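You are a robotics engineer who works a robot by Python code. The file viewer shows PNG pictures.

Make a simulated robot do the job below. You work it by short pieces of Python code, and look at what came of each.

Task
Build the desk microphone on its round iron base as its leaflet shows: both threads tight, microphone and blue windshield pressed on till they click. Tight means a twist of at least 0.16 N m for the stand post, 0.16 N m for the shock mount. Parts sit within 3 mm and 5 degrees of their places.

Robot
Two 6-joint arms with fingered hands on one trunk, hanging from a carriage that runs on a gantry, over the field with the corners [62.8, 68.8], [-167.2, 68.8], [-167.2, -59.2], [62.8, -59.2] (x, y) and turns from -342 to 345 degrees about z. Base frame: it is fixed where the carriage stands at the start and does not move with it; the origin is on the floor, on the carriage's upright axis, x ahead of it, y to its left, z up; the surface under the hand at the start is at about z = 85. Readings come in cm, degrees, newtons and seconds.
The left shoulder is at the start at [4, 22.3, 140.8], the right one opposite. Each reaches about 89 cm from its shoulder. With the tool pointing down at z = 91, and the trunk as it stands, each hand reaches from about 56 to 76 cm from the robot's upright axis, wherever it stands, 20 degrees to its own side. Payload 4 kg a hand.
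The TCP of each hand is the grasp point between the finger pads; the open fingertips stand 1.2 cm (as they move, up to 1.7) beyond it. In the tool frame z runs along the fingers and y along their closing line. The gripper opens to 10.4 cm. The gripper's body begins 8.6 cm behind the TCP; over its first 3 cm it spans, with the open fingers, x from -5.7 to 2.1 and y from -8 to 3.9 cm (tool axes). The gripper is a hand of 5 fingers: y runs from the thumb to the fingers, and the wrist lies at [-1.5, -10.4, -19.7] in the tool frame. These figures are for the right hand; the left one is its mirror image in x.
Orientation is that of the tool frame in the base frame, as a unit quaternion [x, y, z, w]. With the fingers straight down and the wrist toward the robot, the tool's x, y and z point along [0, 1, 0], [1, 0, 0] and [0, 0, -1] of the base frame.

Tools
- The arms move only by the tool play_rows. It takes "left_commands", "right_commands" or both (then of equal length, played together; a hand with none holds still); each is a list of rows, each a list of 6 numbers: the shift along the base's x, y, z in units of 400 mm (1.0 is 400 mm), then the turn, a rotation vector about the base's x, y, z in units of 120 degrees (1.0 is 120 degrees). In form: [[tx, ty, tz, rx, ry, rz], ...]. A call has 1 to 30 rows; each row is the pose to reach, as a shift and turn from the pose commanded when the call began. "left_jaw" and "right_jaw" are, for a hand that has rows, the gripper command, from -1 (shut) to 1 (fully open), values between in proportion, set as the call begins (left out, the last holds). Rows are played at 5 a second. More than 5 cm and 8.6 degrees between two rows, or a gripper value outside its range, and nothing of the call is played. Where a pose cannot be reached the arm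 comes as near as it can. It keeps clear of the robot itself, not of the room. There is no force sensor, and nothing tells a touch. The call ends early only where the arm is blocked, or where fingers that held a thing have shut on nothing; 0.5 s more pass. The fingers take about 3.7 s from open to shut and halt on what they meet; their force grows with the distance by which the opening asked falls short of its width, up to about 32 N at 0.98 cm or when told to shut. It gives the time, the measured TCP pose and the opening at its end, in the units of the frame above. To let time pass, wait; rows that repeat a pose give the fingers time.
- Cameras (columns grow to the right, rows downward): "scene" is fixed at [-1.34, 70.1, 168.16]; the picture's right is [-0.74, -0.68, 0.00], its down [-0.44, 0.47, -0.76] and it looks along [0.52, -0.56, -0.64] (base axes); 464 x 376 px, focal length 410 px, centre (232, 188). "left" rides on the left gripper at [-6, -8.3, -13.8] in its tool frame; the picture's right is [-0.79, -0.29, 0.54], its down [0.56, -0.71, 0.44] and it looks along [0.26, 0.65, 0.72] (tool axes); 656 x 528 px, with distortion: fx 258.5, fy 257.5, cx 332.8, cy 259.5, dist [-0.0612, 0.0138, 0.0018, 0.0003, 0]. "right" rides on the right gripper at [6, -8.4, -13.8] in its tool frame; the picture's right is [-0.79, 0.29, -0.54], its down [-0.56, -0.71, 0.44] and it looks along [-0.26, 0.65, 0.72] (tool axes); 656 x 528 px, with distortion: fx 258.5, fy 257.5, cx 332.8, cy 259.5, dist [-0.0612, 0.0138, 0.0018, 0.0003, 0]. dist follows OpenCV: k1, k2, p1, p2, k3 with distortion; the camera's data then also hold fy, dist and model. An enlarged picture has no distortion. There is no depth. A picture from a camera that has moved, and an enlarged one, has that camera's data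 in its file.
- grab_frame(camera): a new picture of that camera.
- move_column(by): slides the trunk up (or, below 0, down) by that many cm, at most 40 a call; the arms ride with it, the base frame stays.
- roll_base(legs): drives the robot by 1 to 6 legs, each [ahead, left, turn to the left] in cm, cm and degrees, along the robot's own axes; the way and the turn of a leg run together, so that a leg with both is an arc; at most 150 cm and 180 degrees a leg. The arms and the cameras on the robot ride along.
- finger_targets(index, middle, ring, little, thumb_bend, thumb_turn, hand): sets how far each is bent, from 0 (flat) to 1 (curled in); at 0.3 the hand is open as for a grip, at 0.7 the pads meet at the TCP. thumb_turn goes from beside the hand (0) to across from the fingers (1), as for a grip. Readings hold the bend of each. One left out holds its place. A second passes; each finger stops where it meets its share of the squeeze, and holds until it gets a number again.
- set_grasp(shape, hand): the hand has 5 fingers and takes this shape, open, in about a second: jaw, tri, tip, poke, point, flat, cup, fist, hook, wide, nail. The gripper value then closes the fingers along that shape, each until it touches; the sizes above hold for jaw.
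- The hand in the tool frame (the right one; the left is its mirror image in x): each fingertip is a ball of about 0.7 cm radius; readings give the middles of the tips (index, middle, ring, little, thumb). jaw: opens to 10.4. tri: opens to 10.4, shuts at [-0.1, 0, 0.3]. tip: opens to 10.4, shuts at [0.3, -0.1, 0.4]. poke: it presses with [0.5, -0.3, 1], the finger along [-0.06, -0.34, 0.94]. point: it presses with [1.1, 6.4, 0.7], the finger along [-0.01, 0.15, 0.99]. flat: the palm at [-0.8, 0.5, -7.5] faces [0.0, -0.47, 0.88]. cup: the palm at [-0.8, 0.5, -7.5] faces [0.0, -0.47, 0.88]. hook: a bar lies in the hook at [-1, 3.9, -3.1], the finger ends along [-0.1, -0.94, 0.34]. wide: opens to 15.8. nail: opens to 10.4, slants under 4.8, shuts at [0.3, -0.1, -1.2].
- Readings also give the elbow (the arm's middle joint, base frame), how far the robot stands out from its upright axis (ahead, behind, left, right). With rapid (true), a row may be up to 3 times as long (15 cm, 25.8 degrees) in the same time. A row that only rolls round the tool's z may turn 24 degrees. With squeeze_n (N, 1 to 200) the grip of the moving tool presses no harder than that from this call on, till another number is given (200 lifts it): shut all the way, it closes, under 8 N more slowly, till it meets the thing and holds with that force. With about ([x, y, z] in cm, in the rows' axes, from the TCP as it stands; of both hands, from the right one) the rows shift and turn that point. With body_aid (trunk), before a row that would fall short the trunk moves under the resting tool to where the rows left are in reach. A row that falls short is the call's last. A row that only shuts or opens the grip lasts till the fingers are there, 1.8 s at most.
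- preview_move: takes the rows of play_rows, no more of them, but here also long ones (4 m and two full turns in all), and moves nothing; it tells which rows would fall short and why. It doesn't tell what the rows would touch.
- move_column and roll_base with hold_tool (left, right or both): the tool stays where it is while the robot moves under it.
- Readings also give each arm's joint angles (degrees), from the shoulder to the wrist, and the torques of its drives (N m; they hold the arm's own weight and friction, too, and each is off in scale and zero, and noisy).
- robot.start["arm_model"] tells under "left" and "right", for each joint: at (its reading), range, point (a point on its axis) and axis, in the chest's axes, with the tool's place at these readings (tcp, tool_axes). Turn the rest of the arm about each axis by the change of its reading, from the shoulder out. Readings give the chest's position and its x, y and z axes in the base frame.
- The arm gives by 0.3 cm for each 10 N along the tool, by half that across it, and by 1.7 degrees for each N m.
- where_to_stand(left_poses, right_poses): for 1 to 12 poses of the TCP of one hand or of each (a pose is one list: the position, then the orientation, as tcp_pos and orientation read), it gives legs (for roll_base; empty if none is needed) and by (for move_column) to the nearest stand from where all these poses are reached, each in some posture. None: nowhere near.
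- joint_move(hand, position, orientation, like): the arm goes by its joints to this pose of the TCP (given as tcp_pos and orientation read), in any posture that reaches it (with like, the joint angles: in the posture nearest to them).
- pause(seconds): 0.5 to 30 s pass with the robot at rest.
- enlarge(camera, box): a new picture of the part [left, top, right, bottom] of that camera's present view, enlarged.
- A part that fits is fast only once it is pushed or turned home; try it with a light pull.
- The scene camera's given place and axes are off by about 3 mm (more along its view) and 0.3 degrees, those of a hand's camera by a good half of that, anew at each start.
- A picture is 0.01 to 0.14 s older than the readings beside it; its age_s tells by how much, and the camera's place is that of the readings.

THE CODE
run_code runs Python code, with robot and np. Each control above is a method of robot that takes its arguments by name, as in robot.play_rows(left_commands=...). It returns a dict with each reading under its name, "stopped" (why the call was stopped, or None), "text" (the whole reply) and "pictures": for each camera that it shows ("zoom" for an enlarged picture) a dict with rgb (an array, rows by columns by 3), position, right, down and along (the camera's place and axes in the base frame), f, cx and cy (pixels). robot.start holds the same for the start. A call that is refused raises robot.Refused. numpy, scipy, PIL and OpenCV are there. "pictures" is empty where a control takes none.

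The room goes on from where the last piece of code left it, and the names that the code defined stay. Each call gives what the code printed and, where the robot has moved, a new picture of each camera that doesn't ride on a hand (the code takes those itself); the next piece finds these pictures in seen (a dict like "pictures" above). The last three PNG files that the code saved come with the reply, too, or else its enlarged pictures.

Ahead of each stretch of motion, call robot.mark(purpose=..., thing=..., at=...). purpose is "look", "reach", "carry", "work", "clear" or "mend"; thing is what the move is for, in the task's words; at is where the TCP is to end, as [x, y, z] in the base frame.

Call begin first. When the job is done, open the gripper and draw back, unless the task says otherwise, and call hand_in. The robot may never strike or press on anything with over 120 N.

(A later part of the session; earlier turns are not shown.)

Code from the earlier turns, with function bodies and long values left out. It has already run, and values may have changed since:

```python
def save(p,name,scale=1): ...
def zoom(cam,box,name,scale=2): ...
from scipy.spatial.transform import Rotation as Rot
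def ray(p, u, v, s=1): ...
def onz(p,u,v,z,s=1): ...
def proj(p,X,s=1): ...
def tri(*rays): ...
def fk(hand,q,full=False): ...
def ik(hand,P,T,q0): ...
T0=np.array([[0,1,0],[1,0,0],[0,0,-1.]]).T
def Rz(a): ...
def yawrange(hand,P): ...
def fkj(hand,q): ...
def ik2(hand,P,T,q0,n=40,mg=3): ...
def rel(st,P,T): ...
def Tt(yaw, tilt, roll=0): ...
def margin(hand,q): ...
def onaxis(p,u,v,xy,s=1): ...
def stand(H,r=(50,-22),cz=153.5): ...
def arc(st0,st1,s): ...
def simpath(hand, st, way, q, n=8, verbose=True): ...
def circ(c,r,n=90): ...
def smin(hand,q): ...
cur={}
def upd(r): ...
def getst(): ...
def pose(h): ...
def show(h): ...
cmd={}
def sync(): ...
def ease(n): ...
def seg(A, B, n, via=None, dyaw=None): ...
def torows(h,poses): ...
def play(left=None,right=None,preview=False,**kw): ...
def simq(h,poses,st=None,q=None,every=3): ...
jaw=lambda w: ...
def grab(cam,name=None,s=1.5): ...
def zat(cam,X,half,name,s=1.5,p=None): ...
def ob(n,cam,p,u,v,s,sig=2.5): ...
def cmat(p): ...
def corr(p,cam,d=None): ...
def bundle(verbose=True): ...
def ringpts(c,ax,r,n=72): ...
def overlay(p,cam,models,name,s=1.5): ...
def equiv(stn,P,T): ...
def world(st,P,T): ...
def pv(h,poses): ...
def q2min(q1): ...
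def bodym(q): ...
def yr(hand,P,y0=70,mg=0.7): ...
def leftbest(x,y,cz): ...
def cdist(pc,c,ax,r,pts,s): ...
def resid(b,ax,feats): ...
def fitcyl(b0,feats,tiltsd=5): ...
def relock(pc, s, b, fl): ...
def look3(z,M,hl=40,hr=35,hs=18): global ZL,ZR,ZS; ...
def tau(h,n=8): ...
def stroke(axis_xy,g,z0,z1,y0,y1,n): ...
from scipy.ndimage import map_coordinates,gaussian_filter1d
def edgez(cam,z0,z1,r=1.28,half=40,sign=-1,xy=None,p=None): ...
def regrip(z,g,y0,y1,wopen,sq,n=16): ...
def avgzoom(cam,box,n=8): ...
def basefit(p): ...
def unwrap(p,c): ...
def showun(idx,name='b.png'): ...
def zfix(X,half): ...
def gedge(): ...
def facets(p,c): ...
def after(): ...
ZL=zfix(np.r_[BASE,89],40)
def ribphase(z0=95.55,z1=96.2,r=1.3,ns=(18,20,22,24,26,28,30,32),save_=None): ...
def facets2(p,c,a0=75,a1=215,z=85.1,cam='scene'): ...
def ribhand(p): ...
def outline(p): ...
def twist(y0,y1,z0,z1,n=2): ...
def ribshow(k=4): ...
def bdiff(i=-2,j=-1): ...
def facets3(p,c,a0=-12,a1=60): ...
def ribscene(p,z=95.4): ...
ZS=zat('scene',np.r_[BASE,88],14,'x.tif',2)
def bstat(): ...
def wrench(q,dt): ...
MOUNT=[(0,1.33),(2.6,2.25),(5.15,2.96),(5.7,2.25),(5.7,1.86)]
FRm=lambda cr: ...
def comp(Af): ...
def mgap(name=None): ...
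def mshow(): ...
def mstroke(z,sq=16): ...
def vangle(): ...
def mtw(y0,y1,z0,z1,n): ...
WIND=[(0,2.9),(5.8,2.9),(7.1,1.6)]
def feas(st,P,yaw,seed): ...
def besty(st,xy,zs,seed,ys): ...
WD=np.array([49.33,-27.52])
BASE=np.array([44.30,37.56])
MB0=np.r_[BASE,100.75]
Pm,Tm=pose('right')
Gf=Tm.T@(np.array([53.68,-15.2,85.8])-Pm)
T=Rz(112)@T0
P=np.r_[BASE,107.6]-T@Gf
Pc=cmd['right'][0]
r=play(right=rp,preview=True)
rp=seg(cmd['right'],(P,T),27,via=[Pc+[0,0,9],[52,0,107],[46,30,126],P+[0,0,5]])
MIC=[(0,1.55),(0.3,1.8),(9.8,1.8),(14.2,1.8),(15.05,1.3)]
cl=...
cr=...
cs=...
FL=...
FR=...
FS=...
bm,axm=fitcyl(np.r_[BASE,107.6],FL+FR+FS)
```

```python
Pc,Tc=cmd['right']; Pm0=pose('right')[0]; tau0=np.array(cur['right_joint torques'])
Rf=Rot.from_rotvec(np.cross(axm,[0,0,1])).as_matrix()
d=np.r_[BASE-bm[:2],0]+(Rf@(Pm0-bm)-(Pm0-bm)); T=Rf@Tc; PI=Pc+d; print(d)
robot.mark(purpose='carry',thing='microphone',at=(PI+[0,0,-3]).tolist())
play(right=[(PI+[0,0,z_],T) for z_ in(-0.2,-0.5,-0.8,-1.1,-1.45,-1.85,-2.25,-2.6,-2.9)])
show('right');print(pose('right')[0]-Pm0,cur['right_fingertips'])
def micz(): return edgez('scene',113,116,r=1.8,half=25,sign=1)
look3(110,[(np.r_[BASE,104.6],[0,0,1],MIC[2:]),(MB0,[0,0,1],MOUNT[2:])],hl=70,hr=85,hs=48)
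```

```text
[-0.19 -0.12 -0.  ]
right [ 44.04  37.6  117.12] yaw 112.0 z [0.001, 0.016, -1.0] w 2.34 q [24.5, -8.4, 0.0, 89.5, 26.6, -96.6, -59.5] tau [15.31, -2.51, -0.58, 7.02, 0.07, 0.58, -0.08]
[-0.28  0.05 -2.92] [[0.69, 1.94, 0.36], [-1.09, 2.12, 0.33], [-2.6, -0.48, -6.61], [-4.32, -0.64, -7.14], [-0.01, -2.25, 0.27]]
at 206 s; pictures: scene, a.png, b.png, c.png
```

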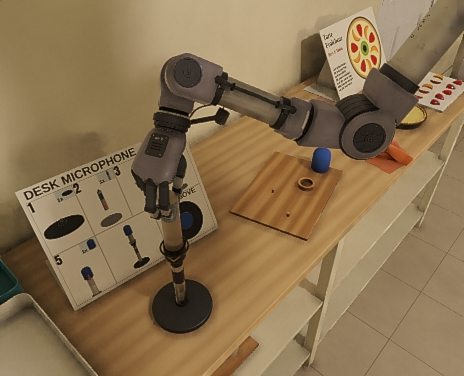

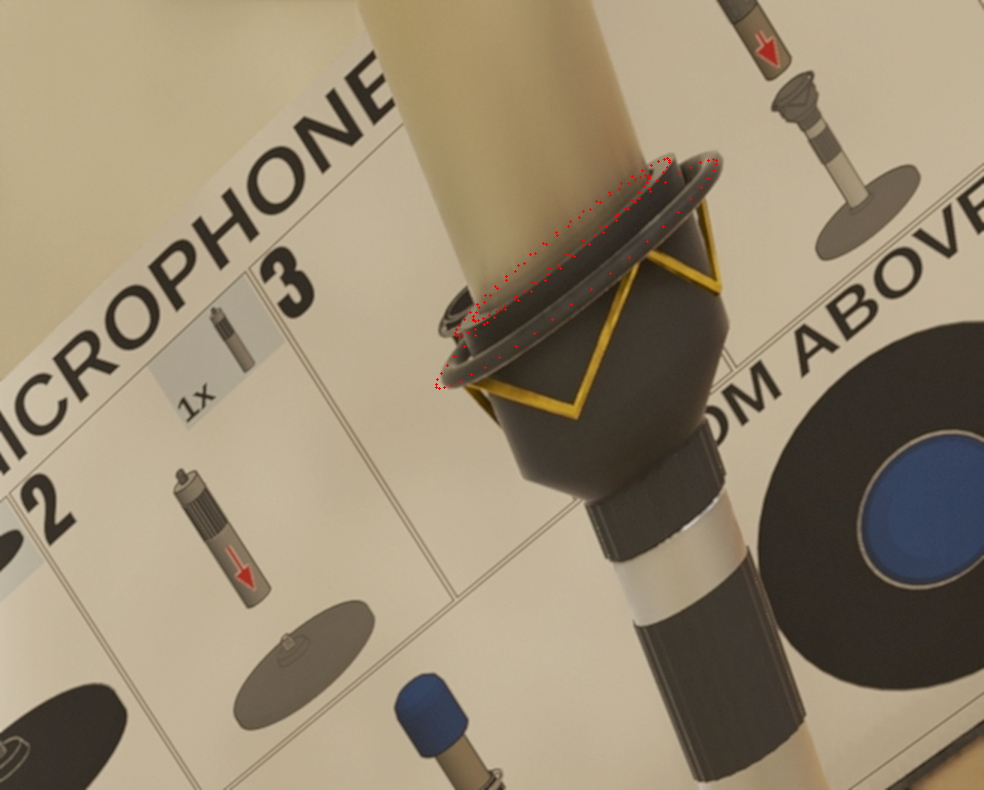

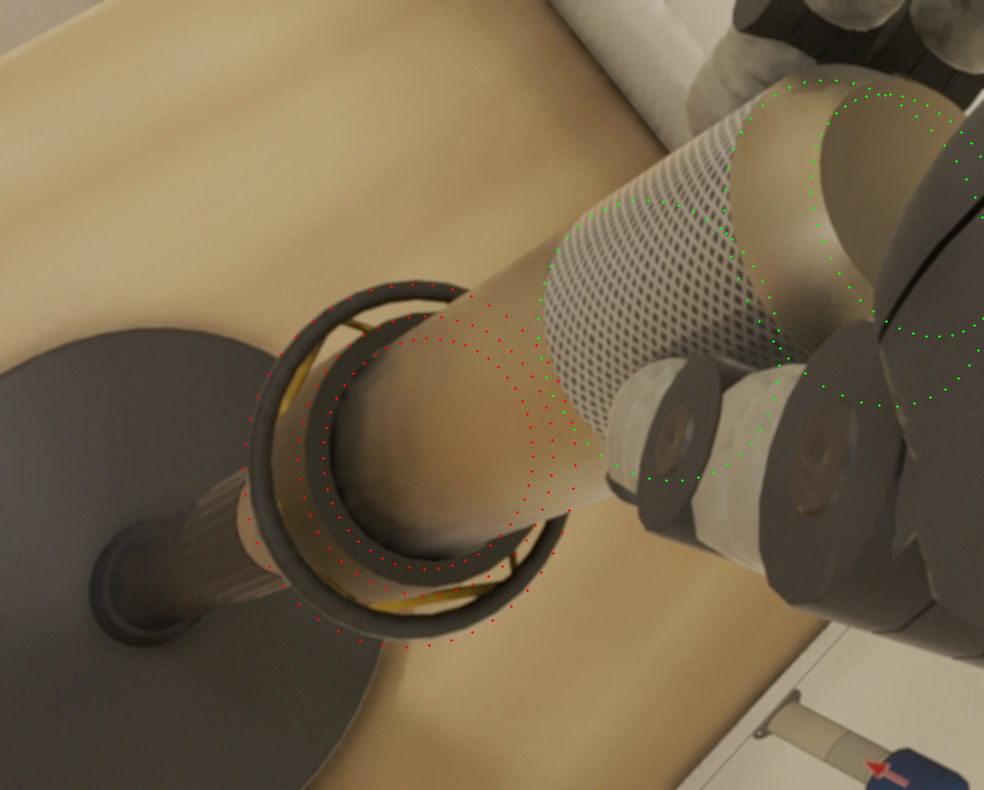

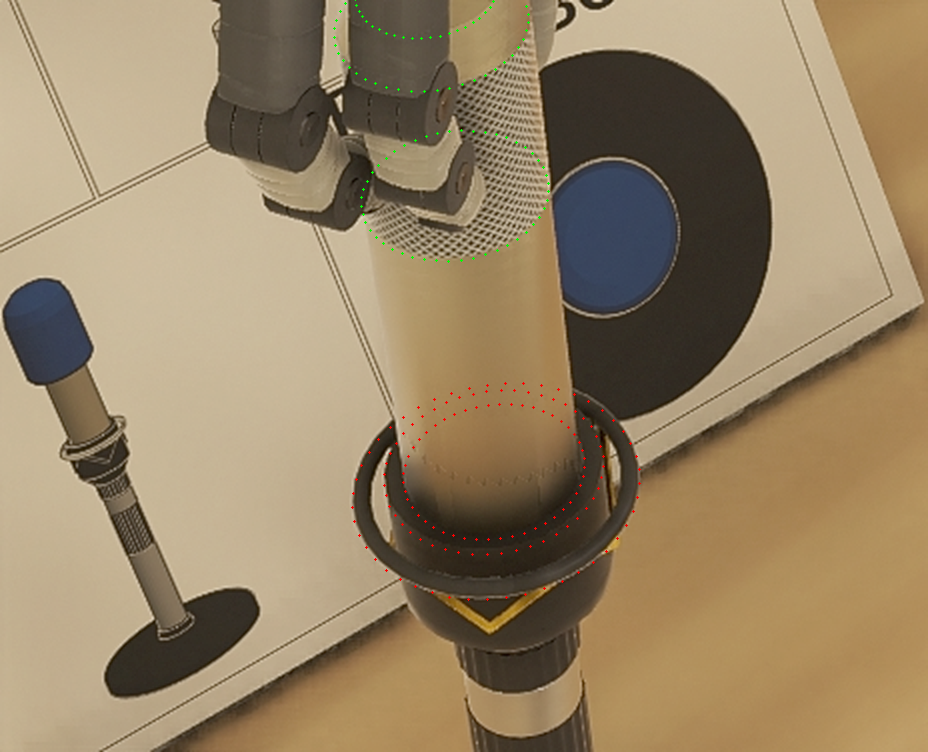

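```python
def micz(z0=112.5,z1=115):
    p=zat('scene',np.r_[BASE,113.5],25,'x.tif'); pc=corr(p,'scene'); gr=p['rgb'].mean(2)
    a0=np.arctan2(*(pc['position'][:2]-BASE)[::-1]); zz=np.arange(z0,z1,0.01); aa=a0+np.linspace(-0.6,0.8,160); prof=[]
    for z_ in zz:
        uv=proj(pc,np.c_[BASE[0]+1.8*np.cos(aa),BASE[1]+1.8*np.sin(aa),np.full(160,z_)]); v=map_coordinates(gr,[uv[:,1],uv[:,0]],order=1); prof.append(np.std(v-gaussian_filter1d(v,6)))
    prof=np.array(prof); return round(float(zz[np.argmax(prof>0.4*np.percentile(prof,92))]-9.8),2)
tauF=np.array([15.3,-2.9,0,7.4,0.04,0.53,-0.09])
def pstat(f): 
    print('cmd z %.2f meas'%cmd['right'][0][2],pose('right')[0],'part',f(),'wrench',wrench(cur['right_joint angles'],np.array(cur['right_joint torques'])-tauF)[0][:3],[cur['right_fingertips'][i] for i in(0,1,4)])
pstat(micz)
robot.mark(purpose='work',thing='microphone',at=(PI+[0,0,-4.3]).tolist())
play(right=[(PI+[0,0,z_],T) for z_ in(-3.2,-3.5,-3.75,-4.0)]); pstat(micz)
```

```text
cmd z 117.19 meas [ 44.04  37.6  117.12] part 104.65 wrench [ 0.49  0.27 -0.68] [[0.69, 1.94, 0.36], [-1.09, 2.12, 0.33], [-0.01, -2.25, 0.27]]
cmd z 116.09 meas [ 44.19  37.49 116.29] part 103.83 wrench [-0.53 -0.46 -3.42] [[0.69, 1.94, 0.36], [-1.09, 2.12, 0.33], [-0.01, -2.25, 0.27]]
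at 207 s; pictures: scene, 474_zoom.png, 477_zoom.png
```

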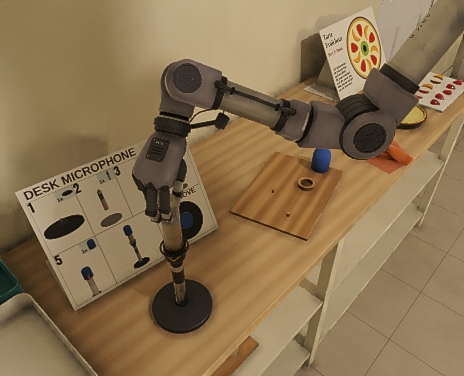

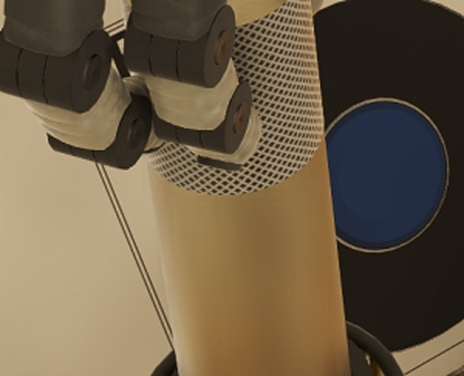

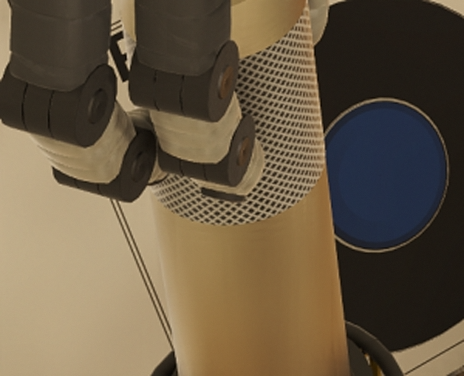

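```python
play(right=[(PI+[0,0,z_],T) for z_ in(-4.2,-4.4,-4.6)]); pstat(micz); show('right')
zat('right',np.r_[BASE,112],85,'a.png',1);
```

```text
cmd z 115.49 meas [ 44.23  37.5  115.97] part 103.72 wrench [  1.29   2.06 -12.74] [[0.69, 1.94, 0.36], [-1.09, 2.12, 0.33], [-0.01, -2.25, 0.27]]
right [ 44.23  37.5  115.97] yaw 111.9 z [0.005, 0.017, -1.0] w 2.37 q [23.9, -8.1, 0.0, 88.1, 26.8, -94.8, -60.5] tau [9.72, -1.97, -0.36, 3.73, -0.48, 0.53, -0.32]
at 208 s; pictures: scene, a.png
```

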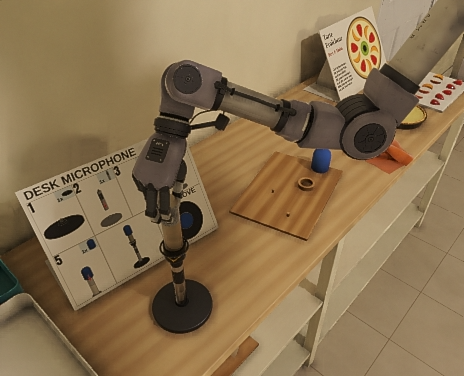

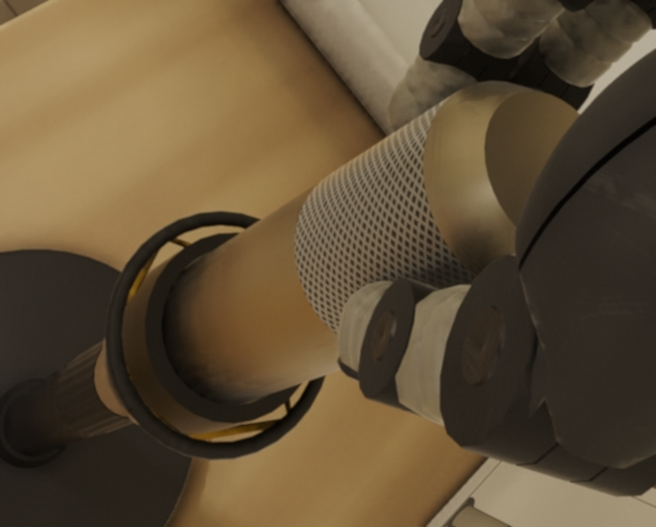

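```python
play(right=[(PI+[0,0,z_],T) for z_ in(-4.8,-5.0)]); pstat(micz); show('right')
zat('right',np.r_[BASE,112],85,'a.png',1);
```

```text
cmd z 115.09 meas [ 44.12  37.53 115.99] part 103.72 wrench [  3.78   5.27 -21.96] [[0.69, 1.94, 0.36], [-1.0, 1.97, 0.24], [-0.01, -2.25, 0.27]]
right [ 44.12  37.53 115.99] yaw 111.9 z [0.004, 0.019, -1.0] w 2.39 q [23.9, -8.2, 0.0, 87.9, 26.7, -94.6, -60.6] tau [7.3, -1.47, -0.56, 0.53, -1.03, 0.89, -0.44]
at 209 s; pictures: scene, a.png
```

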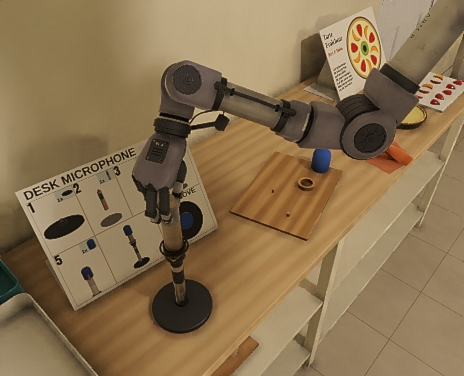

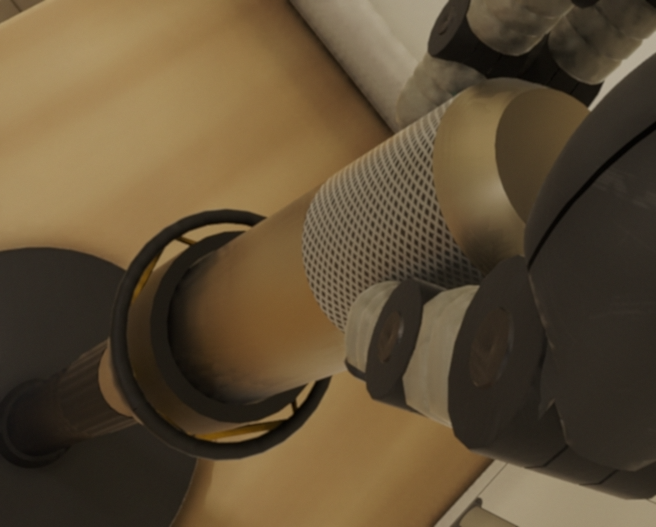

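```python
play(right=[(PI+[0,0,z_],T) for z_ in(-4.5,-4.0,-3.72)]); pstat(micz); show('right')
zat('right',np.r_[BASE,112],85,'a.png',1);
```

```text
cmd z 116.37 meas [ 44.2   37.42 116.23] part 103.71 wrench [-0.31 -0.72  3.45] [[0.69, 1.94, 0.36], [-1.06, 2.11, 0.27], [-0.01, -2.25, 0.27]]
right [ 44.2   37.42 116.23] yaw 112.0 z [0.004, 0.011, -1.0] w 2.38 q [24.1, -8.2, 0.0, 88.2, 26.7, -95.3, -60.2] tau [17.21, -2.71, -0.76, 7.63, 0.36, 0.35, 0.0]
at 209 s; pictures: scene, a.png
```

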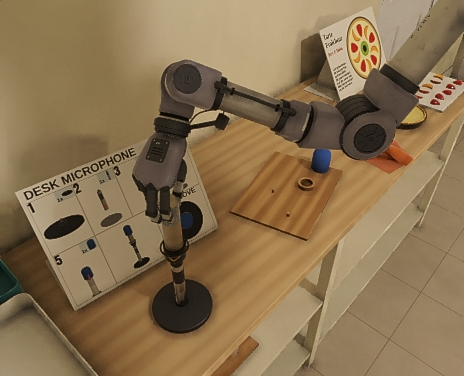

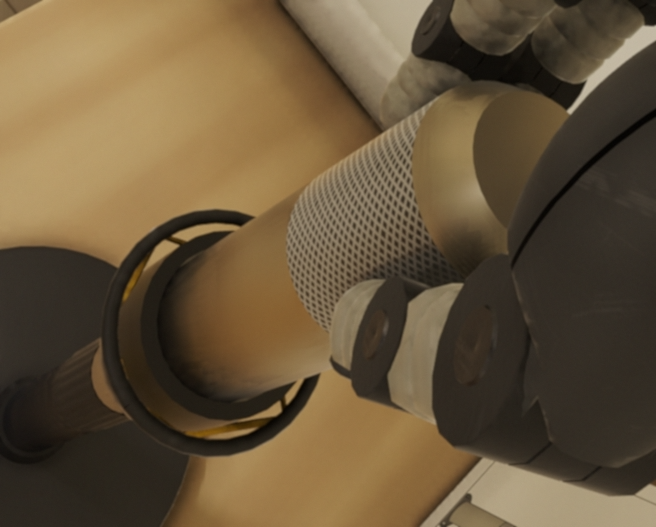

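```python
play(right=[(PI+[0,0,-3.58],T)]); pstat(micz); show('right')
zat('right',np.r_[BASE,112],85,'a.png',1);
```

```text
cmd z 116.51 meas [ 44.18  37.39 116.27] part 103.73 wrench [-0.97 -0.76  8.17] [[0.69, 1.94, 0.36], [-1.06, 2.11, 0.27], [-0.01, -2.25, 0.27]]
right [ 44.18  37.39 116.27] yaw 112.0 z [0.002, 0.013, -1.0] w 2.32 q [24.1, -8.1, 0.0, 88.2, 26.8, -95.3, -60.2] tau [19.37, -4.17, -0.55, 9.26, 0.32, 0.43, -0.01]
at 210 s; pictures: scene, a.png
```

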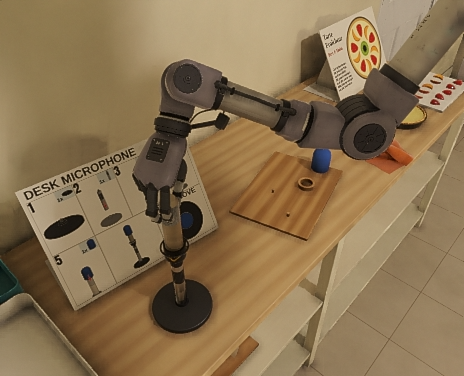

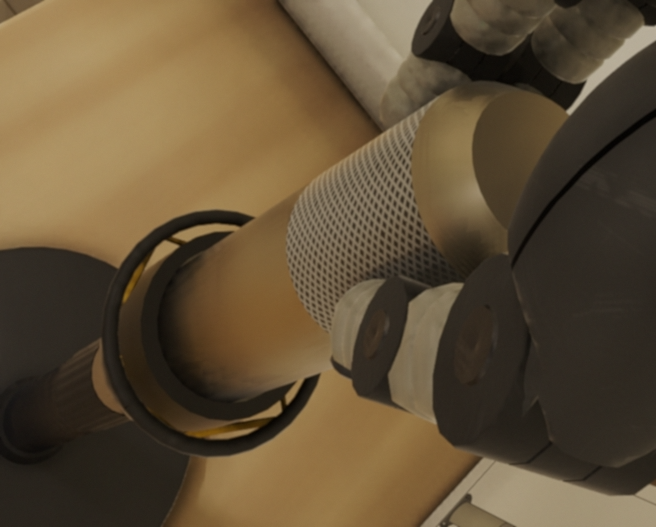

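```python
Pc=PI+[0,0,-3.85]; Tc=T
TW=Rz(82)@T0; Gw=np.array([-0.08,-0.1,0])
rp=[(Pc,Tc),(Pc,Tc)]+seg((Pc,Tc),(np.r_[WD,104]-TW@Gw,TW),28,via=[Pc+[0,0,11],Pc+[1,-5,11],[50,0,112],[49.5,-26,106]])
print([(p.round(1).tolist()) for p,_ in rp[:10]]); print(max(np.linalg.norm(a[0]-b_[0]) for a,b_ in zip(rp,rp[1:])))
q=simq('right',rp,every=4); s_=getst(); s_[3]=152; simq('right',[(np.r_[WD,z_],TW) for z_ in(96,93,90.5)],s_,q,1)
r=play(right=rp,preview=True)
```

```text
[[44.2, 37.4, 116.2], [44.2, 37.4, 116.2], [44.2, 37.4, 117.3], [44.2, 37.3, 118.4], [44.2, 37.2, 119.4], [44.3, 36.8, 120.5], [44.4, 36.2, 121.4], [44.5, 35.4, 122.2], [44.7, 34.1, 122.7], [45.0, 32.5, 122.9]]
5.067500122962203
0 [ 24.  -8.   0.  88.  27. -95. -60.] e 0.00 s 10.6
4 [ 25.  -9.   0.  93.  26. -99. -56.] e 0.02 s 10.1
8 [  23.   -6.    0.  103.   28. -104.  -50.] e 0.00 s 9.0
12 [  11.   11.    0.  116.   43. -100.  -40.] e 0.00 s 7.5
16 [-21.  57.   0. 122.  71. -55. -33.] e 0.01 s 5.0
19 [ -57.  101.    0.   99.  164.  -19. -119.] e 6.30 s 0.5
20 [ -61.   99.    0.   90.  164.  -26. -127.] e 9.39 s 0.5
21 [ -62.   94.    0.   86.  164.  -30. -128.] e 8.30 s 1.1
22 [ -60.   88.    0.   82.  164.  -33. -125.] e 4.93 s 1.9
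23 [ -57.   83.    0.   79.  164.  -36. -122.] e 2.06 s 2.7
24 [ -54.   79.    0.   75.  163.  -39. -121.] e 0.00 s 3.3
28 [ -48.   72.    0.   66.  155.  -46. -119.] e 0.00 s 4.2
29 [ -48.   71.    0.   65.  155.  -46. -119.] e 0.01 s 4.3
0 [ -47.   71.    0.   65.  155.  -46. -119.] e 0.00 s 4.3
1 [ -38.   63.    0.   59.  141.  -50. -115.] e 0.00 s 4.7
2 [ -29.   58.    0.   52.  132.  -54. -114.] e 0.01 s 4.2
right hand would fall short: row 20, 21, 22, 23, 24, 25, 26 (row 20: joint 4 at its end (1 is at the shoulder); short by 2.5 cm and 1.0 degrees; another posture of the arm reaches the last pose; with body_aid the robot looks for a place from which the rows are in reach)
right fingertips at the last pose, as now bent (base frame): [[48.8, -25.4, 103.5], [50.5, -25.4, 103.6], [51.8, -28.3, 110.5], [53.4, -28.7, 111.0], [48.9, -29.6, 103.6]]
at 210 s; pictures: scene
```

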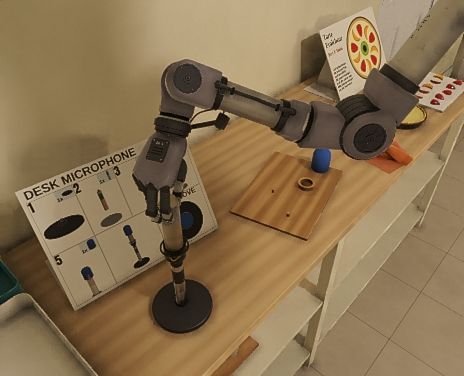

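```python
TW=Rz(92)@T0
rp=[(Pc,Tc)]+seg((Pc,Tc),(np.r_[WD,104]-TW@Gw,TW),29,via=[Pc+[0,0,12],Pc+[2,-6,14],[57,0,98],[53,-22,103]])
print([(p.round(1).tolist()) for p,_ in rp[:18]]); print(max(np.linalg.norm(a[0]-b_[0]) for a,b_ in zip(rp,rp[1:])))
q=simq('right',rp,every=2); s_=getst(); s_[3]=151.5; simq('right',[(np.r_[WD,z_],TW) for z_ in(95.5,93,90.5)],s_,q,1)
r=play(right=rp,preview=True)
```

```text
[[44.2, 37.4, 116.2], [44.2, 37.4, 117.3], [44.2, 37.3, 118.5], [44.3, 37.1, 119.6], [44.4, 36.8, 120.8], [44.6, 36.3, 121.7], [44.8, 35.4, 122.5], [45.2, 34.3, 122.9], [45.6, 32.8, 123.0], [46.2, 30.9, 122.7], [46.8, 28.5, 121.9], [47.6, 25.6, 120.8], [48.4, 22.3, 119.2], [49.2, 18.6, 117.4], [50.0, 14.6, 115.4], [50.7, 10.4, 113.3], [51.3, 6.0, 111.2], [51.9, 1.7, 109.3]]
4.874307299955666
0 [ 24.  -8.   0.  88.  27. -95. -60.] e 0.00 s 10.6
2 [ 25.  -8.   0.  92.  26. -98. -58.] e 0.02 s 10.3
4 [  25.   -8.    0.   95.   27. -101.  -55.] e 0.02 s 9.9
6 [  25.   -7.    0.   99.   28. -104.  -52.] e 0.00 s 9.4
8 [  23.   -3.    0.  104.   32. -105.  -49.] e 0.00 s 8.9
10 [  18.    5.    0.  108.   39. -103.  -47.] e 0.00 s 8.5
12 [ 11.  18.   0. 111.  50. -95. -45.] e 0.00 s 8.2
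14 [ -0.  33.   0. 111.  62. -81. -46.] e 0.00 s 7.8
16 [-12.  48.   0. 106.  75. -64. -53.] e 0.01 s 7.2
18 [-22.  58.   0.  97.  92. -51. -67.] e 0.02 s 6.3
20 [-29.  63.   0.  87. 109. -47. -85.] e 0.01 s 5.7
22 [-32.  65.   0.  77. 122. -49. -99.] e 0.00 s 5.2
24 [ -35.   67.    0.   69.  131.  -51. -109.] e 0.00 s 4.8
26 [ -38.   68.    0.   65.  138.  -53. -115.] e 0.00 s 4.5
28 [ -41.   69.    0.   63.  143.  -53. -119.] e 0.00 s 4.3
29 [ -42.   69.    0.   63.  145.  -53. -120.] e 0.01 s 4.3
0 [ -42.   69.    0.   63.  145.  -54. -120.] e 0.00 s 4.3
1 [ -34.   63.    0.   57.  134.  -57. -118.] e 0.01 s 4.4
2 [ -25.   58.    0.   50.  126.  -62. -119.] e 0.01 s 3.8
every row is in reach
right fingertips at the last pose, as now bent (base frame): [[48.4, -25.5, 103.5], [50.1, -25.3, 103.6], [51.9, -27.8, 110.5], [53.5, -28.0, 111.0], [49.3, -29.6, 103.6]]
at 210 s; pictures: scene
```

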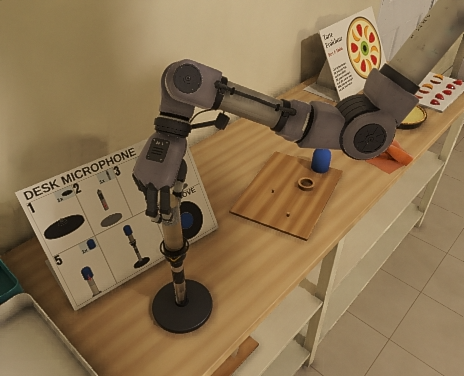

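```python
robot.mark(purpose='clear',thing='microphone',at=[45.2,34.3,122.9])
play(right=[(Pc,Tc)]*3,right_jaw=jaw(8.6)); print(cur['right_gripper_width'])
assert cur['right_gripper_width']>4.2
robot.mark(purpose='reach',thing='blue windshield',at=[49.3,-27.5,90.5])
play(right=rp[1:]); show('right')
upd(robot.move_column(by=-8.0)); sync(); show('right'); print(getst(),'mic',micz())
zr15=zat('right',np.r_[WD,90],65,'x.tif'); overlay(zr15,'right',[(np.r_[WD,85.8],[0,0,1],WIND)],'a.png')
MICB=np.r_[BASE,103.7]
zs11=zat('scene',np.r_[BASE,112],48,'x.tif'); overlay(zs11,'scene',[(MICB,[0,0,1],MIC[2:]),(MB0,[0,0,1],MOUNT[2:])],'b.png',2)
```

```text
4.03
Traceback (most recent call last):
  File "code90", line 3, in <module>
    assert cur['right_gripper_width']>4.2
           ^^^^^^^^^^^^^^^^^^^^^^^^^^^^^^
AssertionError
at 211 s; pictures: scene
```

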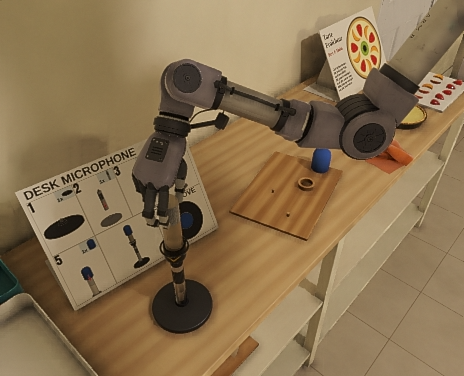

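```python
robot.mark(purpose='reach',thing='blue windshield',at=[49.3,-27.5,90.5])
play(right=rp[1:]); show('right')
upd(robot.move_column(by=-8.0)); sync(); show('right'); print(getst(),'mic',micz())
zr15=zat('right',np.r_[WD,90],65,'x.tif'); overlay(zr15,'right',[(np.r_[WD,85.8],[0,0,1],WIND)],'a.png')
MICB=np.r_[BASE,103.7]
zs11=zat('scene',np.r_[BASE,112],48,'x.tif'); overlay(zs11,'scene',[(MICB,[0,0,1],MIC[2:]),(MB0,[0,0,1],MOUNT[2:])],'b.png',2)
```

```text
right [ 49.19 -27.44 103.96] yaw 91.9 z [0.004, 0.002, -1.0] w 8.51 q [-42.4, 69.2, 0.0, 62.9, 144.9, -53.3, -120.5] tau [-0.79, 12.63, -0.67, -1.91, 0.14, -0.51, -0.13]
right [ 49.23 -27.45  96.1 ] yaw 91.9 z [0.004, 0.002, -1.0] w 8.51 q [-42.8, 69.5, 0.0, 62.9, 145.4, -53.3, -120.6] tau [-0.27, 12.81, -0.76, -1.75, 0.03, -0.47, -0.06]
[ -3.45   9.    42.93 151.94] mic 103.71
at 220 s; pictures: scene, a.png, b.png
```

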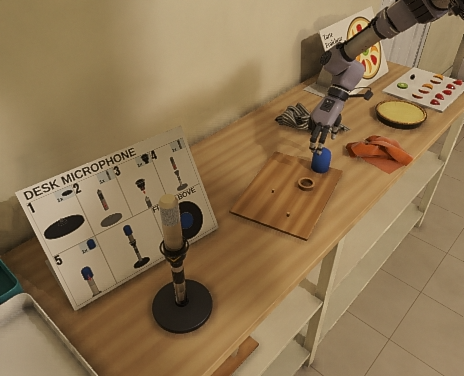

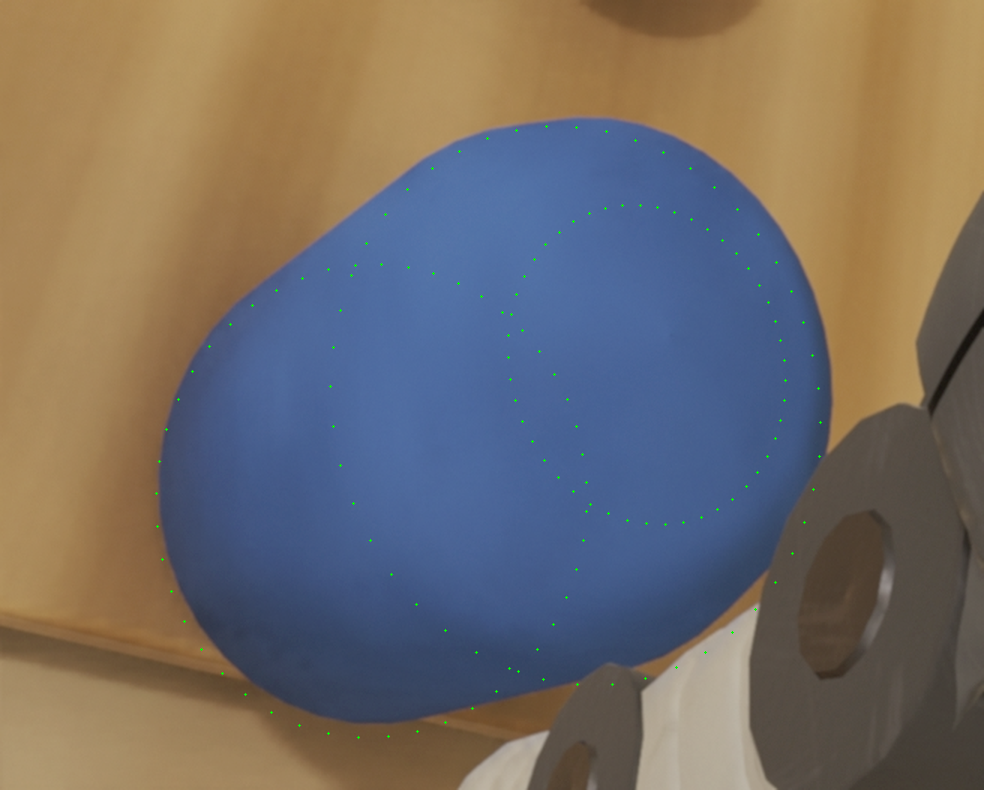

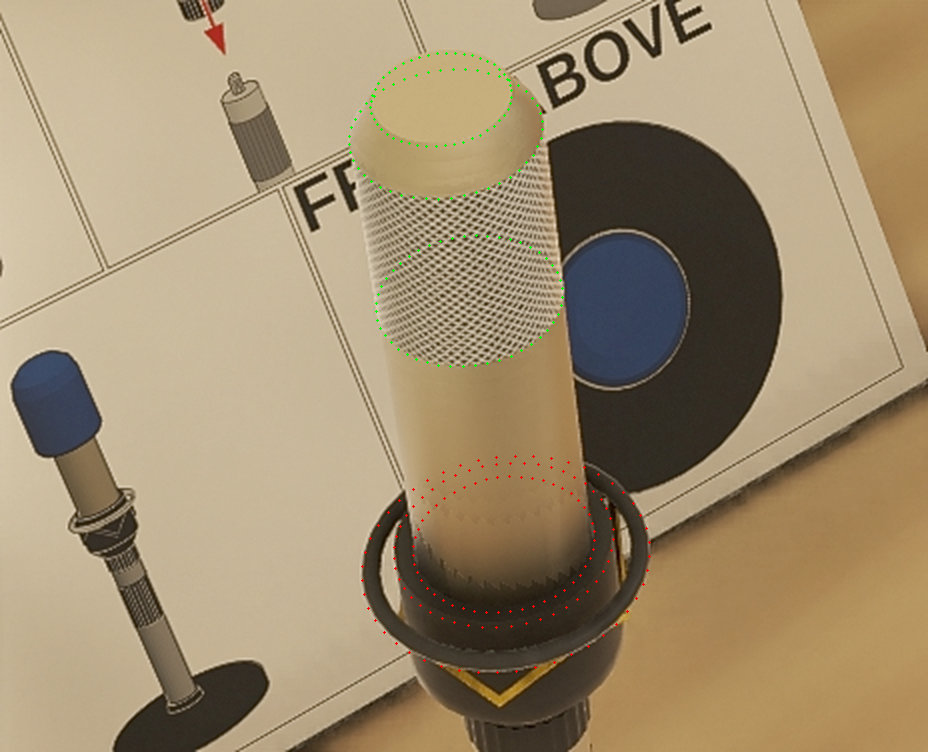

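```python
WD=np.array([49.26,-27.48]); P=np.r_[WD,90.3]-TW@Gw
robot.mark(purpose='reach',thing='blue windshield',at=P.tolist())
play(right=seg(cmd['right'],(P,TW),6),right_jaw=jaw(7.4)); show('right')
play(right=[(P,TW)],right_jaw=-1,squeeze_n=28)
show('right');print(cur['right_fingertips'],getst())
zr16=zat('right',np.r_[WD,89.5],80,'x.tif'); overlay(zr16,'right',[(np.r_[WD,85.8],[0,0,1],WIND)],'a.png')
zs12=zat('scene',np.r_[WD,90],24,'x.tif'); overlay(zs12,'scene',[(np.r_[WD,85.8],[0,0,1],WIND)],'b.png',2)
```

```text
right [ 49.18 -27.35  90.13] yaw 91.9 z [-0.008, 0.002, -1.0] w 7.42 q [-22.8, 56.1, 0.0, 47.3, 123.8, -62.9, -119.7] tau [-0.96, 16.4, 0.03, 0.03, -0.02, -0.33, 0.01]
right [ 49.15 -27.31  90.15] yaw 91.9 z [-0.006, -0.0, -1.0] w 4.32 q [-23.1, 56.2, 0.0, 47.6, 123.8, -62.7, -119.6] tau [-0.14, 15.7, -0.35, -0.56, 0.01, -0.44, -0.09]
[[0.74, 2.77, 0.38], [-0.96, 3.0, 0.41], [-2.59, -0.6, -6.01], [-4.22, -0.9, -6.61], [-0.1, -3.35, 0.23]] [ -3.45   8.99  42.93 151.94]
at 223 s; pictures: scene, a.png, b.png
```

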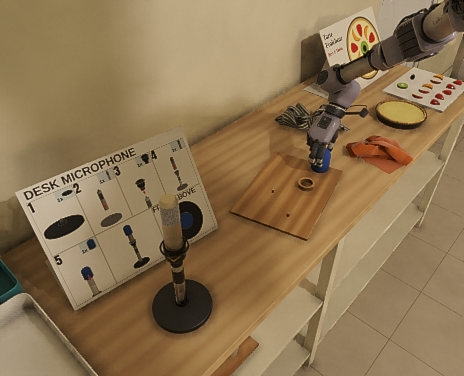

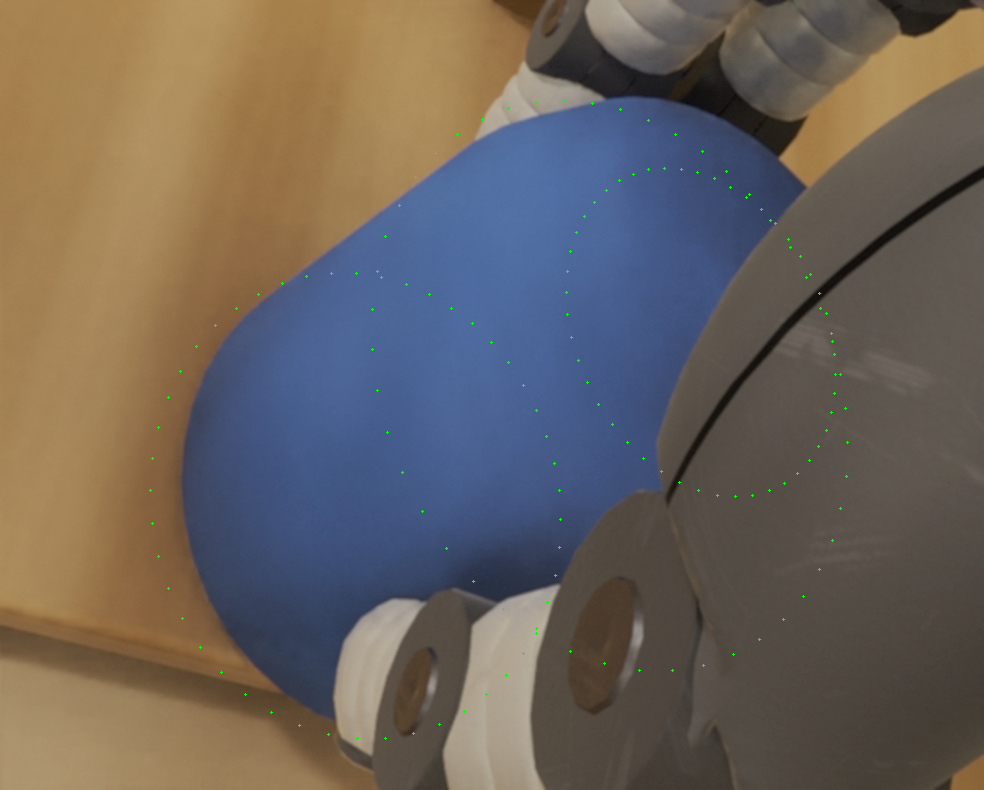

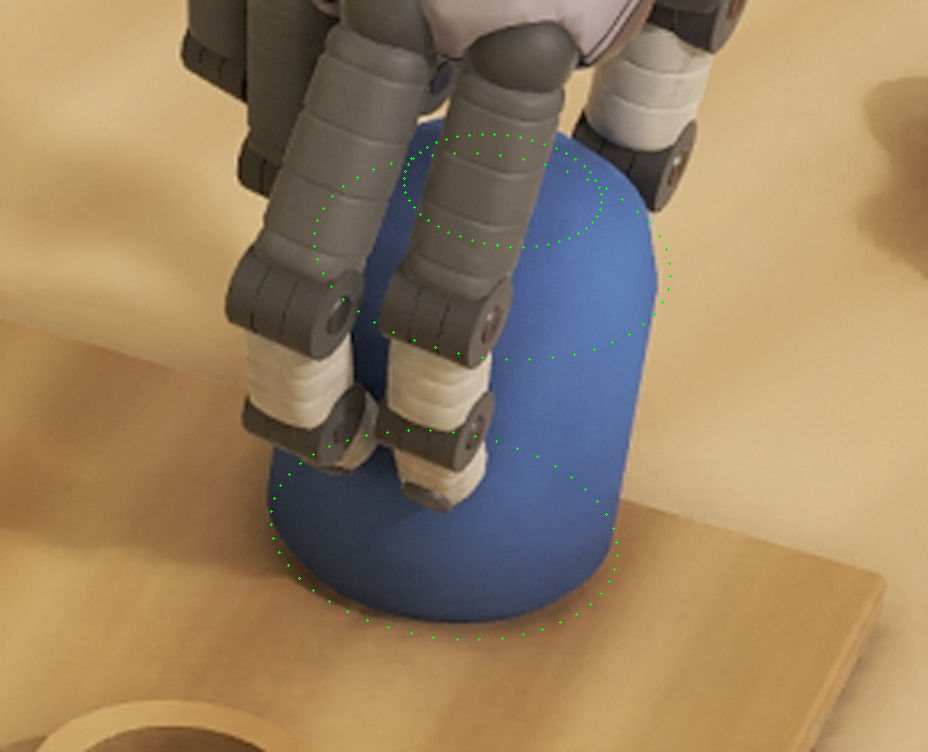

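```python
Pm,Tm=pose('right'); Gf=Tm.T@(np.array([49.3,-27.45,85.85])-Pm); print(Gf)
T=Rz(112)@T0; P=np.r_[BASE,119.8]-T@Gf
robot.mark(purpose='carry',thing='blue windshield',at=P.tolist())
upd(robot.move_column(by=9.5)); sync(); print(cur['right_fingertips'])
Pc=cmd['right'][0]
rp=seg(cmd['right'],(P,T),30,via=[Pc+[4,6,2],[57,0,100],P+[2,-10,5],P+[0,0,4]])
print([(p.round(1).tolist()) for p,_ in rp[17:]]); mx=max(np.linalg.norm(a[0]-b_[0]) for a,b_ in zip(rp,rp[1:])); print(mx)
simq('right',rp,every=6); r=play(right=rp,preview=True)
clear=min(p[2]-4.4-118.75 for p,_ in rp if np.linalg.norm(p[:2]-BASE)<8); print(clear)
if r['text'].startswith('every') and mx<5 and clear>0.8:
    play(right=rp); show('right'); print(cur['right_fingertips'],getst())
    WIND=[(0,2.6),(0.35,2.88),(5.3,2.88)]
    M=[(np.r_[BASE,119.8],[0,0,1],WIND),(MICB,[0,0,1],MIC[2:])]
    ZR=zat('right',np.r_[BASE,120],85,'x.tif'); ZS=zat('scene',np.r_[BASE,120],45,'x.tif'); overlay(ZR,'right',M,'a.png'); overlay(ZS,'scene',M,'b.png',2)
```

```text
[-0.17 -0.15  4.3 ]
[[0.74, 2.77, 0.38], [-0.96, 3.0, 0.41], [-2.73, -0.5, -6.48], [-4.31, -0.83, -6.96], [-0.1, -3.35, 0.23]]
[[48.0, 22.5, 120.5], [47.2, 25.6, 122.1], [46.5, 28.3, 123.5], [45.9, 30.6, 124.5], [45.4, 32.5, 125.2], [45.0, 34.1, 125.6], [44.7, 35.3, 125.7], [44.4, 36.2, 125.7], [44.3, 36.8, 125.5], [44.2, 37.2, 125.2], [44.1, 37.5, 124.8], [44.1, 37.6, 124.4], [44.1, 37.6, 124.1]]
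4.624247310416365
0 [ -23.   57.    0.   49.  124.  -62. -118.] e 0.01 s 3.8
6 [ -24.   58.    0.   69.  114.  -55. -101.] e 0.00 s 5.4
12 [-14.  49.   0. 102.  79. -61. -58.] e 0.01 s 7.3
18 [  15.   10.    0.  110.   44. -101.  -45.] e 0.00 s 8.3
24 [  27.   -8.    0.   99.   27. -107.  -52.] e 0.00 s 9.2
29 [  28.  -10.    0.   95.   26. -105.  -55.] e 0.00 s 9.7
every row is in reach
right fingertips at the last pose, as now bent (base frame): [[42.3, 39.9, 123.6], [43.9, 40.8, 123.6], [46.7, 38.2, 130.5], [48.3, 38.5, 131.1], [45.4, 34.5, 123.7]]
0.9490371669242563
right [ 44.12  37.63 124.14] yaw 112.1 z [0.005, -0.005, -1.0] w 4.09 q [27.8, -9.7, 0.0, 94.7, 25.4, -104.8, -55.5] tau [14.89, -2.29, -0.63, 6.21, 0.03, 0.28, -0.2]
[[0.74, 2.77, 0.38], [-0.96, 3.0, 0.41], [-2.65, -0.43, -6.57], [-4.34, -0.7, -7.01], [-0.1, -3.35, 0.23]] [ -3.45   8.87  42.93 161.37]
at 231 s; pictures: scene, a.png, b.png
```

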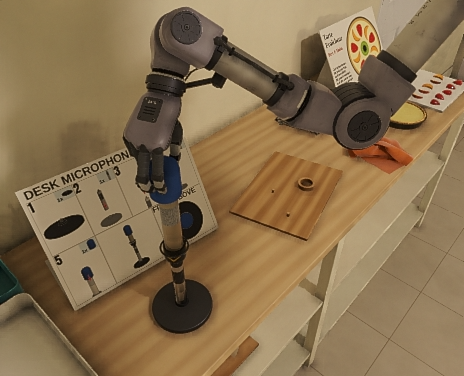

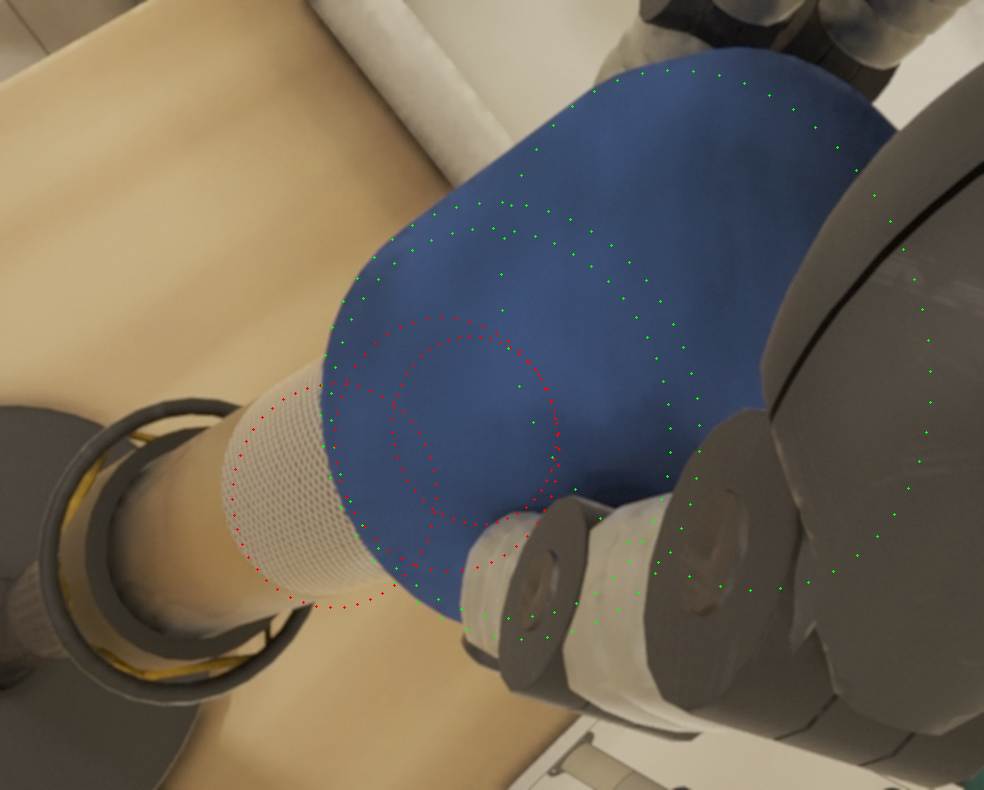

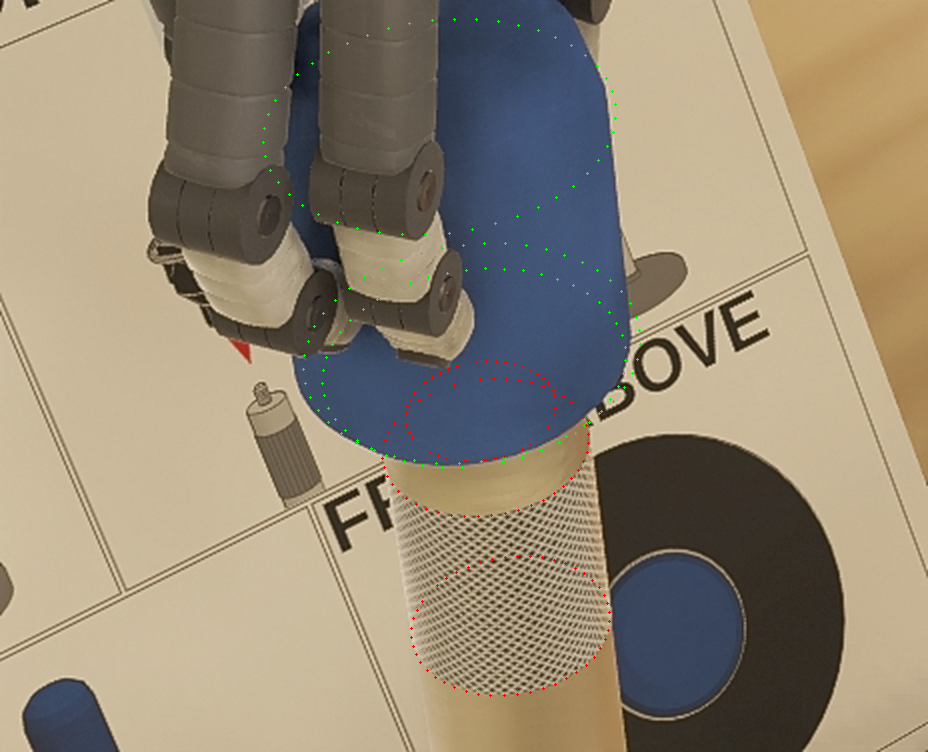

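```python
cr=relock(corr(ZR,'right'),1.5,MICB,[('c',9.8,1.8,[(223,480),(240,420),(245,553),(300,594)]),('s',10,1.8,[(200,435),(270,390),(320,358),(350,592),(388,578),(240,625)])])
cs=corr(ZS,'scene')
FR=[(cr,1.5,'c',0.35,2.88,[(320,400),(335,310),(365,262),(340,500),(390,577),(455,619)]),(cr,1.5,'s',3,2.88,[(420,216),(455,189),(510,148),(570,104)])]
FS=[(cs,2,'c',0.35,2.88,[(296,370),(325,427),(385,459),(450,466),(530,450),(590,414),(630,335)]),(cs,2,'s',3,2.88,[(609,120),(621,230),(628,300),(294,358)])]
bm,axm=fitcyl(np.r_[BASE,119.8],FR+FS,1.5); print(bm[:2]-BASE)
```

```text
relock [0.16 0.2 ] 1.9
fit [ 44.51  37.62 119.68   0.11  -0.19] sd [0.02 0.03 0.03 0.39 0.84] rms px 1.8
[0.21 0.06]
at 231 s; pictures: none, as the robot has not moved
```

```python
Pc,T=cmd['right']; PI=Pc+[-0.18,-0.06,0]; tauF=np.array([14.6,-2.6,0,6.6,0.03,0.4,-0.12])
def windz():
    p=zat('scene',np.r_[BASE,114.5],25,'x.tif'); pc=corr(p,'scene'); im=p['rgb'].astype(float); gr=im[...,2]-im[...,0]
    a0=np.arctan2(*(pc['position'][:2]-BASE)[::-1]); zz=np.arange(110,120,0.01); prof=0
    for a in a0+np.linspace(-0.4,0.4,21):
        uv=proj(pc,np.c_[np.tile(BASE+2.88*np.array([np.cos(a),np.sin(a)]),(len(zz),1)),zz]); prof=prof+map_coordinates(gr,[uv[:,1],uv[:,0]],order=1,mode='nearest')/21
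    return round(float(zz[np.argmax(prof>5)]-0.35),2)
print(windz())
robot.mark(purpose='carry',thing='blue windshield',at=(PI+[0,0,-6]).tolist())
play(right=[(PI+[0,0,z_],T) for z_ in(-0.2,-0.55,-0.9,-1.25,-1.6,-2.0,-2.5,-3.1,-3.7,-4.3,-4.8)])
pstat(windz)
ZR=zat('right',np.r_[BASE,116],85,'a.png',1)
```

```text
109.65
cmd z 119.30 meas [ 43.84  37.54 119.26] part 114.91 wrench [-0.74  0.8  -0.48] [[0.74, 2.77, 0.38], [-0.96, 3.0, 0.41], [0.07, -3.41, 0.31]]
at 234 s; pictures: scene, a.png
```

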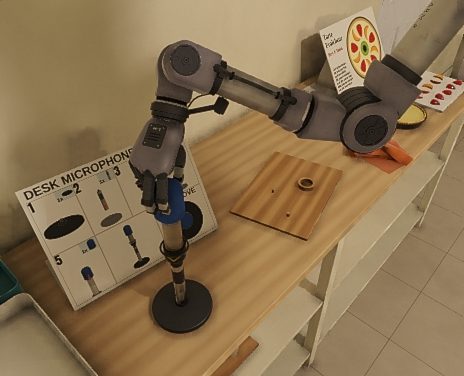

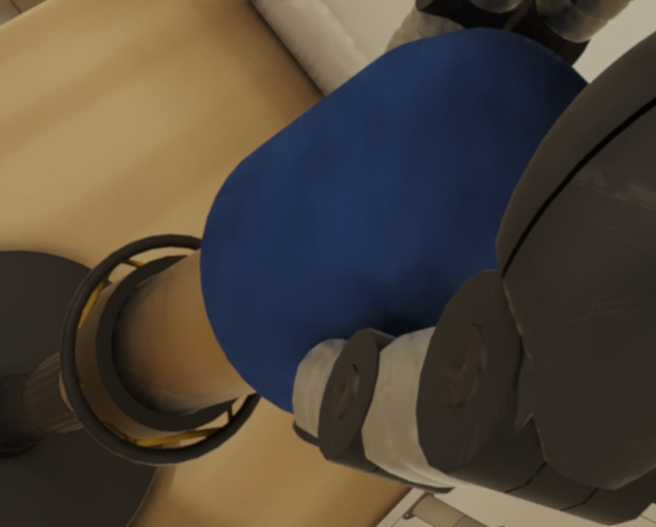

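```python
robot.mark(purpose='work',thing='blue windshield',at=(PI+[0,0,-6.5]).tolist())
dz=-4.8
for k in range(5):
    lag=max(0,windz()-(cmd['right'][0][2]-4.39))
    if lag>0.8: break
    step=max(0.3,1.1-lag); n=int(np.ceil(step/0.3))
    play(right=[(PI+[0,0,dz-step*(i+1)/n],T) for i in range(n)]); dz-=step; pstat(windz)
ZR=zat('right',np.r_[BASE,116],85,'a.png',1); zat('scene',np.r_[BASE,113],45,'b.png',2);
```

```text
cmd z 118.20 meas [ 43.92  37.59 118.1 ] part 113.83 wrench [-0.62  0.24 -1.25] [[0.74, 2.77, 0.38], [-0.96, 3.0, 0.41], [0.07, -3.41, 0.31]]
cmd z 117.12 meas [ 43.87  37.43 117.32] part 112.91 wrench [-0.43 -0.01 -2.22] [[0.74, 2.77, 0.38], [-0.96, 3.0, 0.41], [0.07, -3.41, 0.31]]
cmd z 116.20 meas [ 44.11  37.69 117.02] part 112.91 wrench [  2.2    3.74 -20.15] [[0.76, 2.78, 0.35], [-0.97, 2.92, 0.27], [0.07, -3.41, 0.31]]
at 238 s; pictures: scene, a.png, b.png
```

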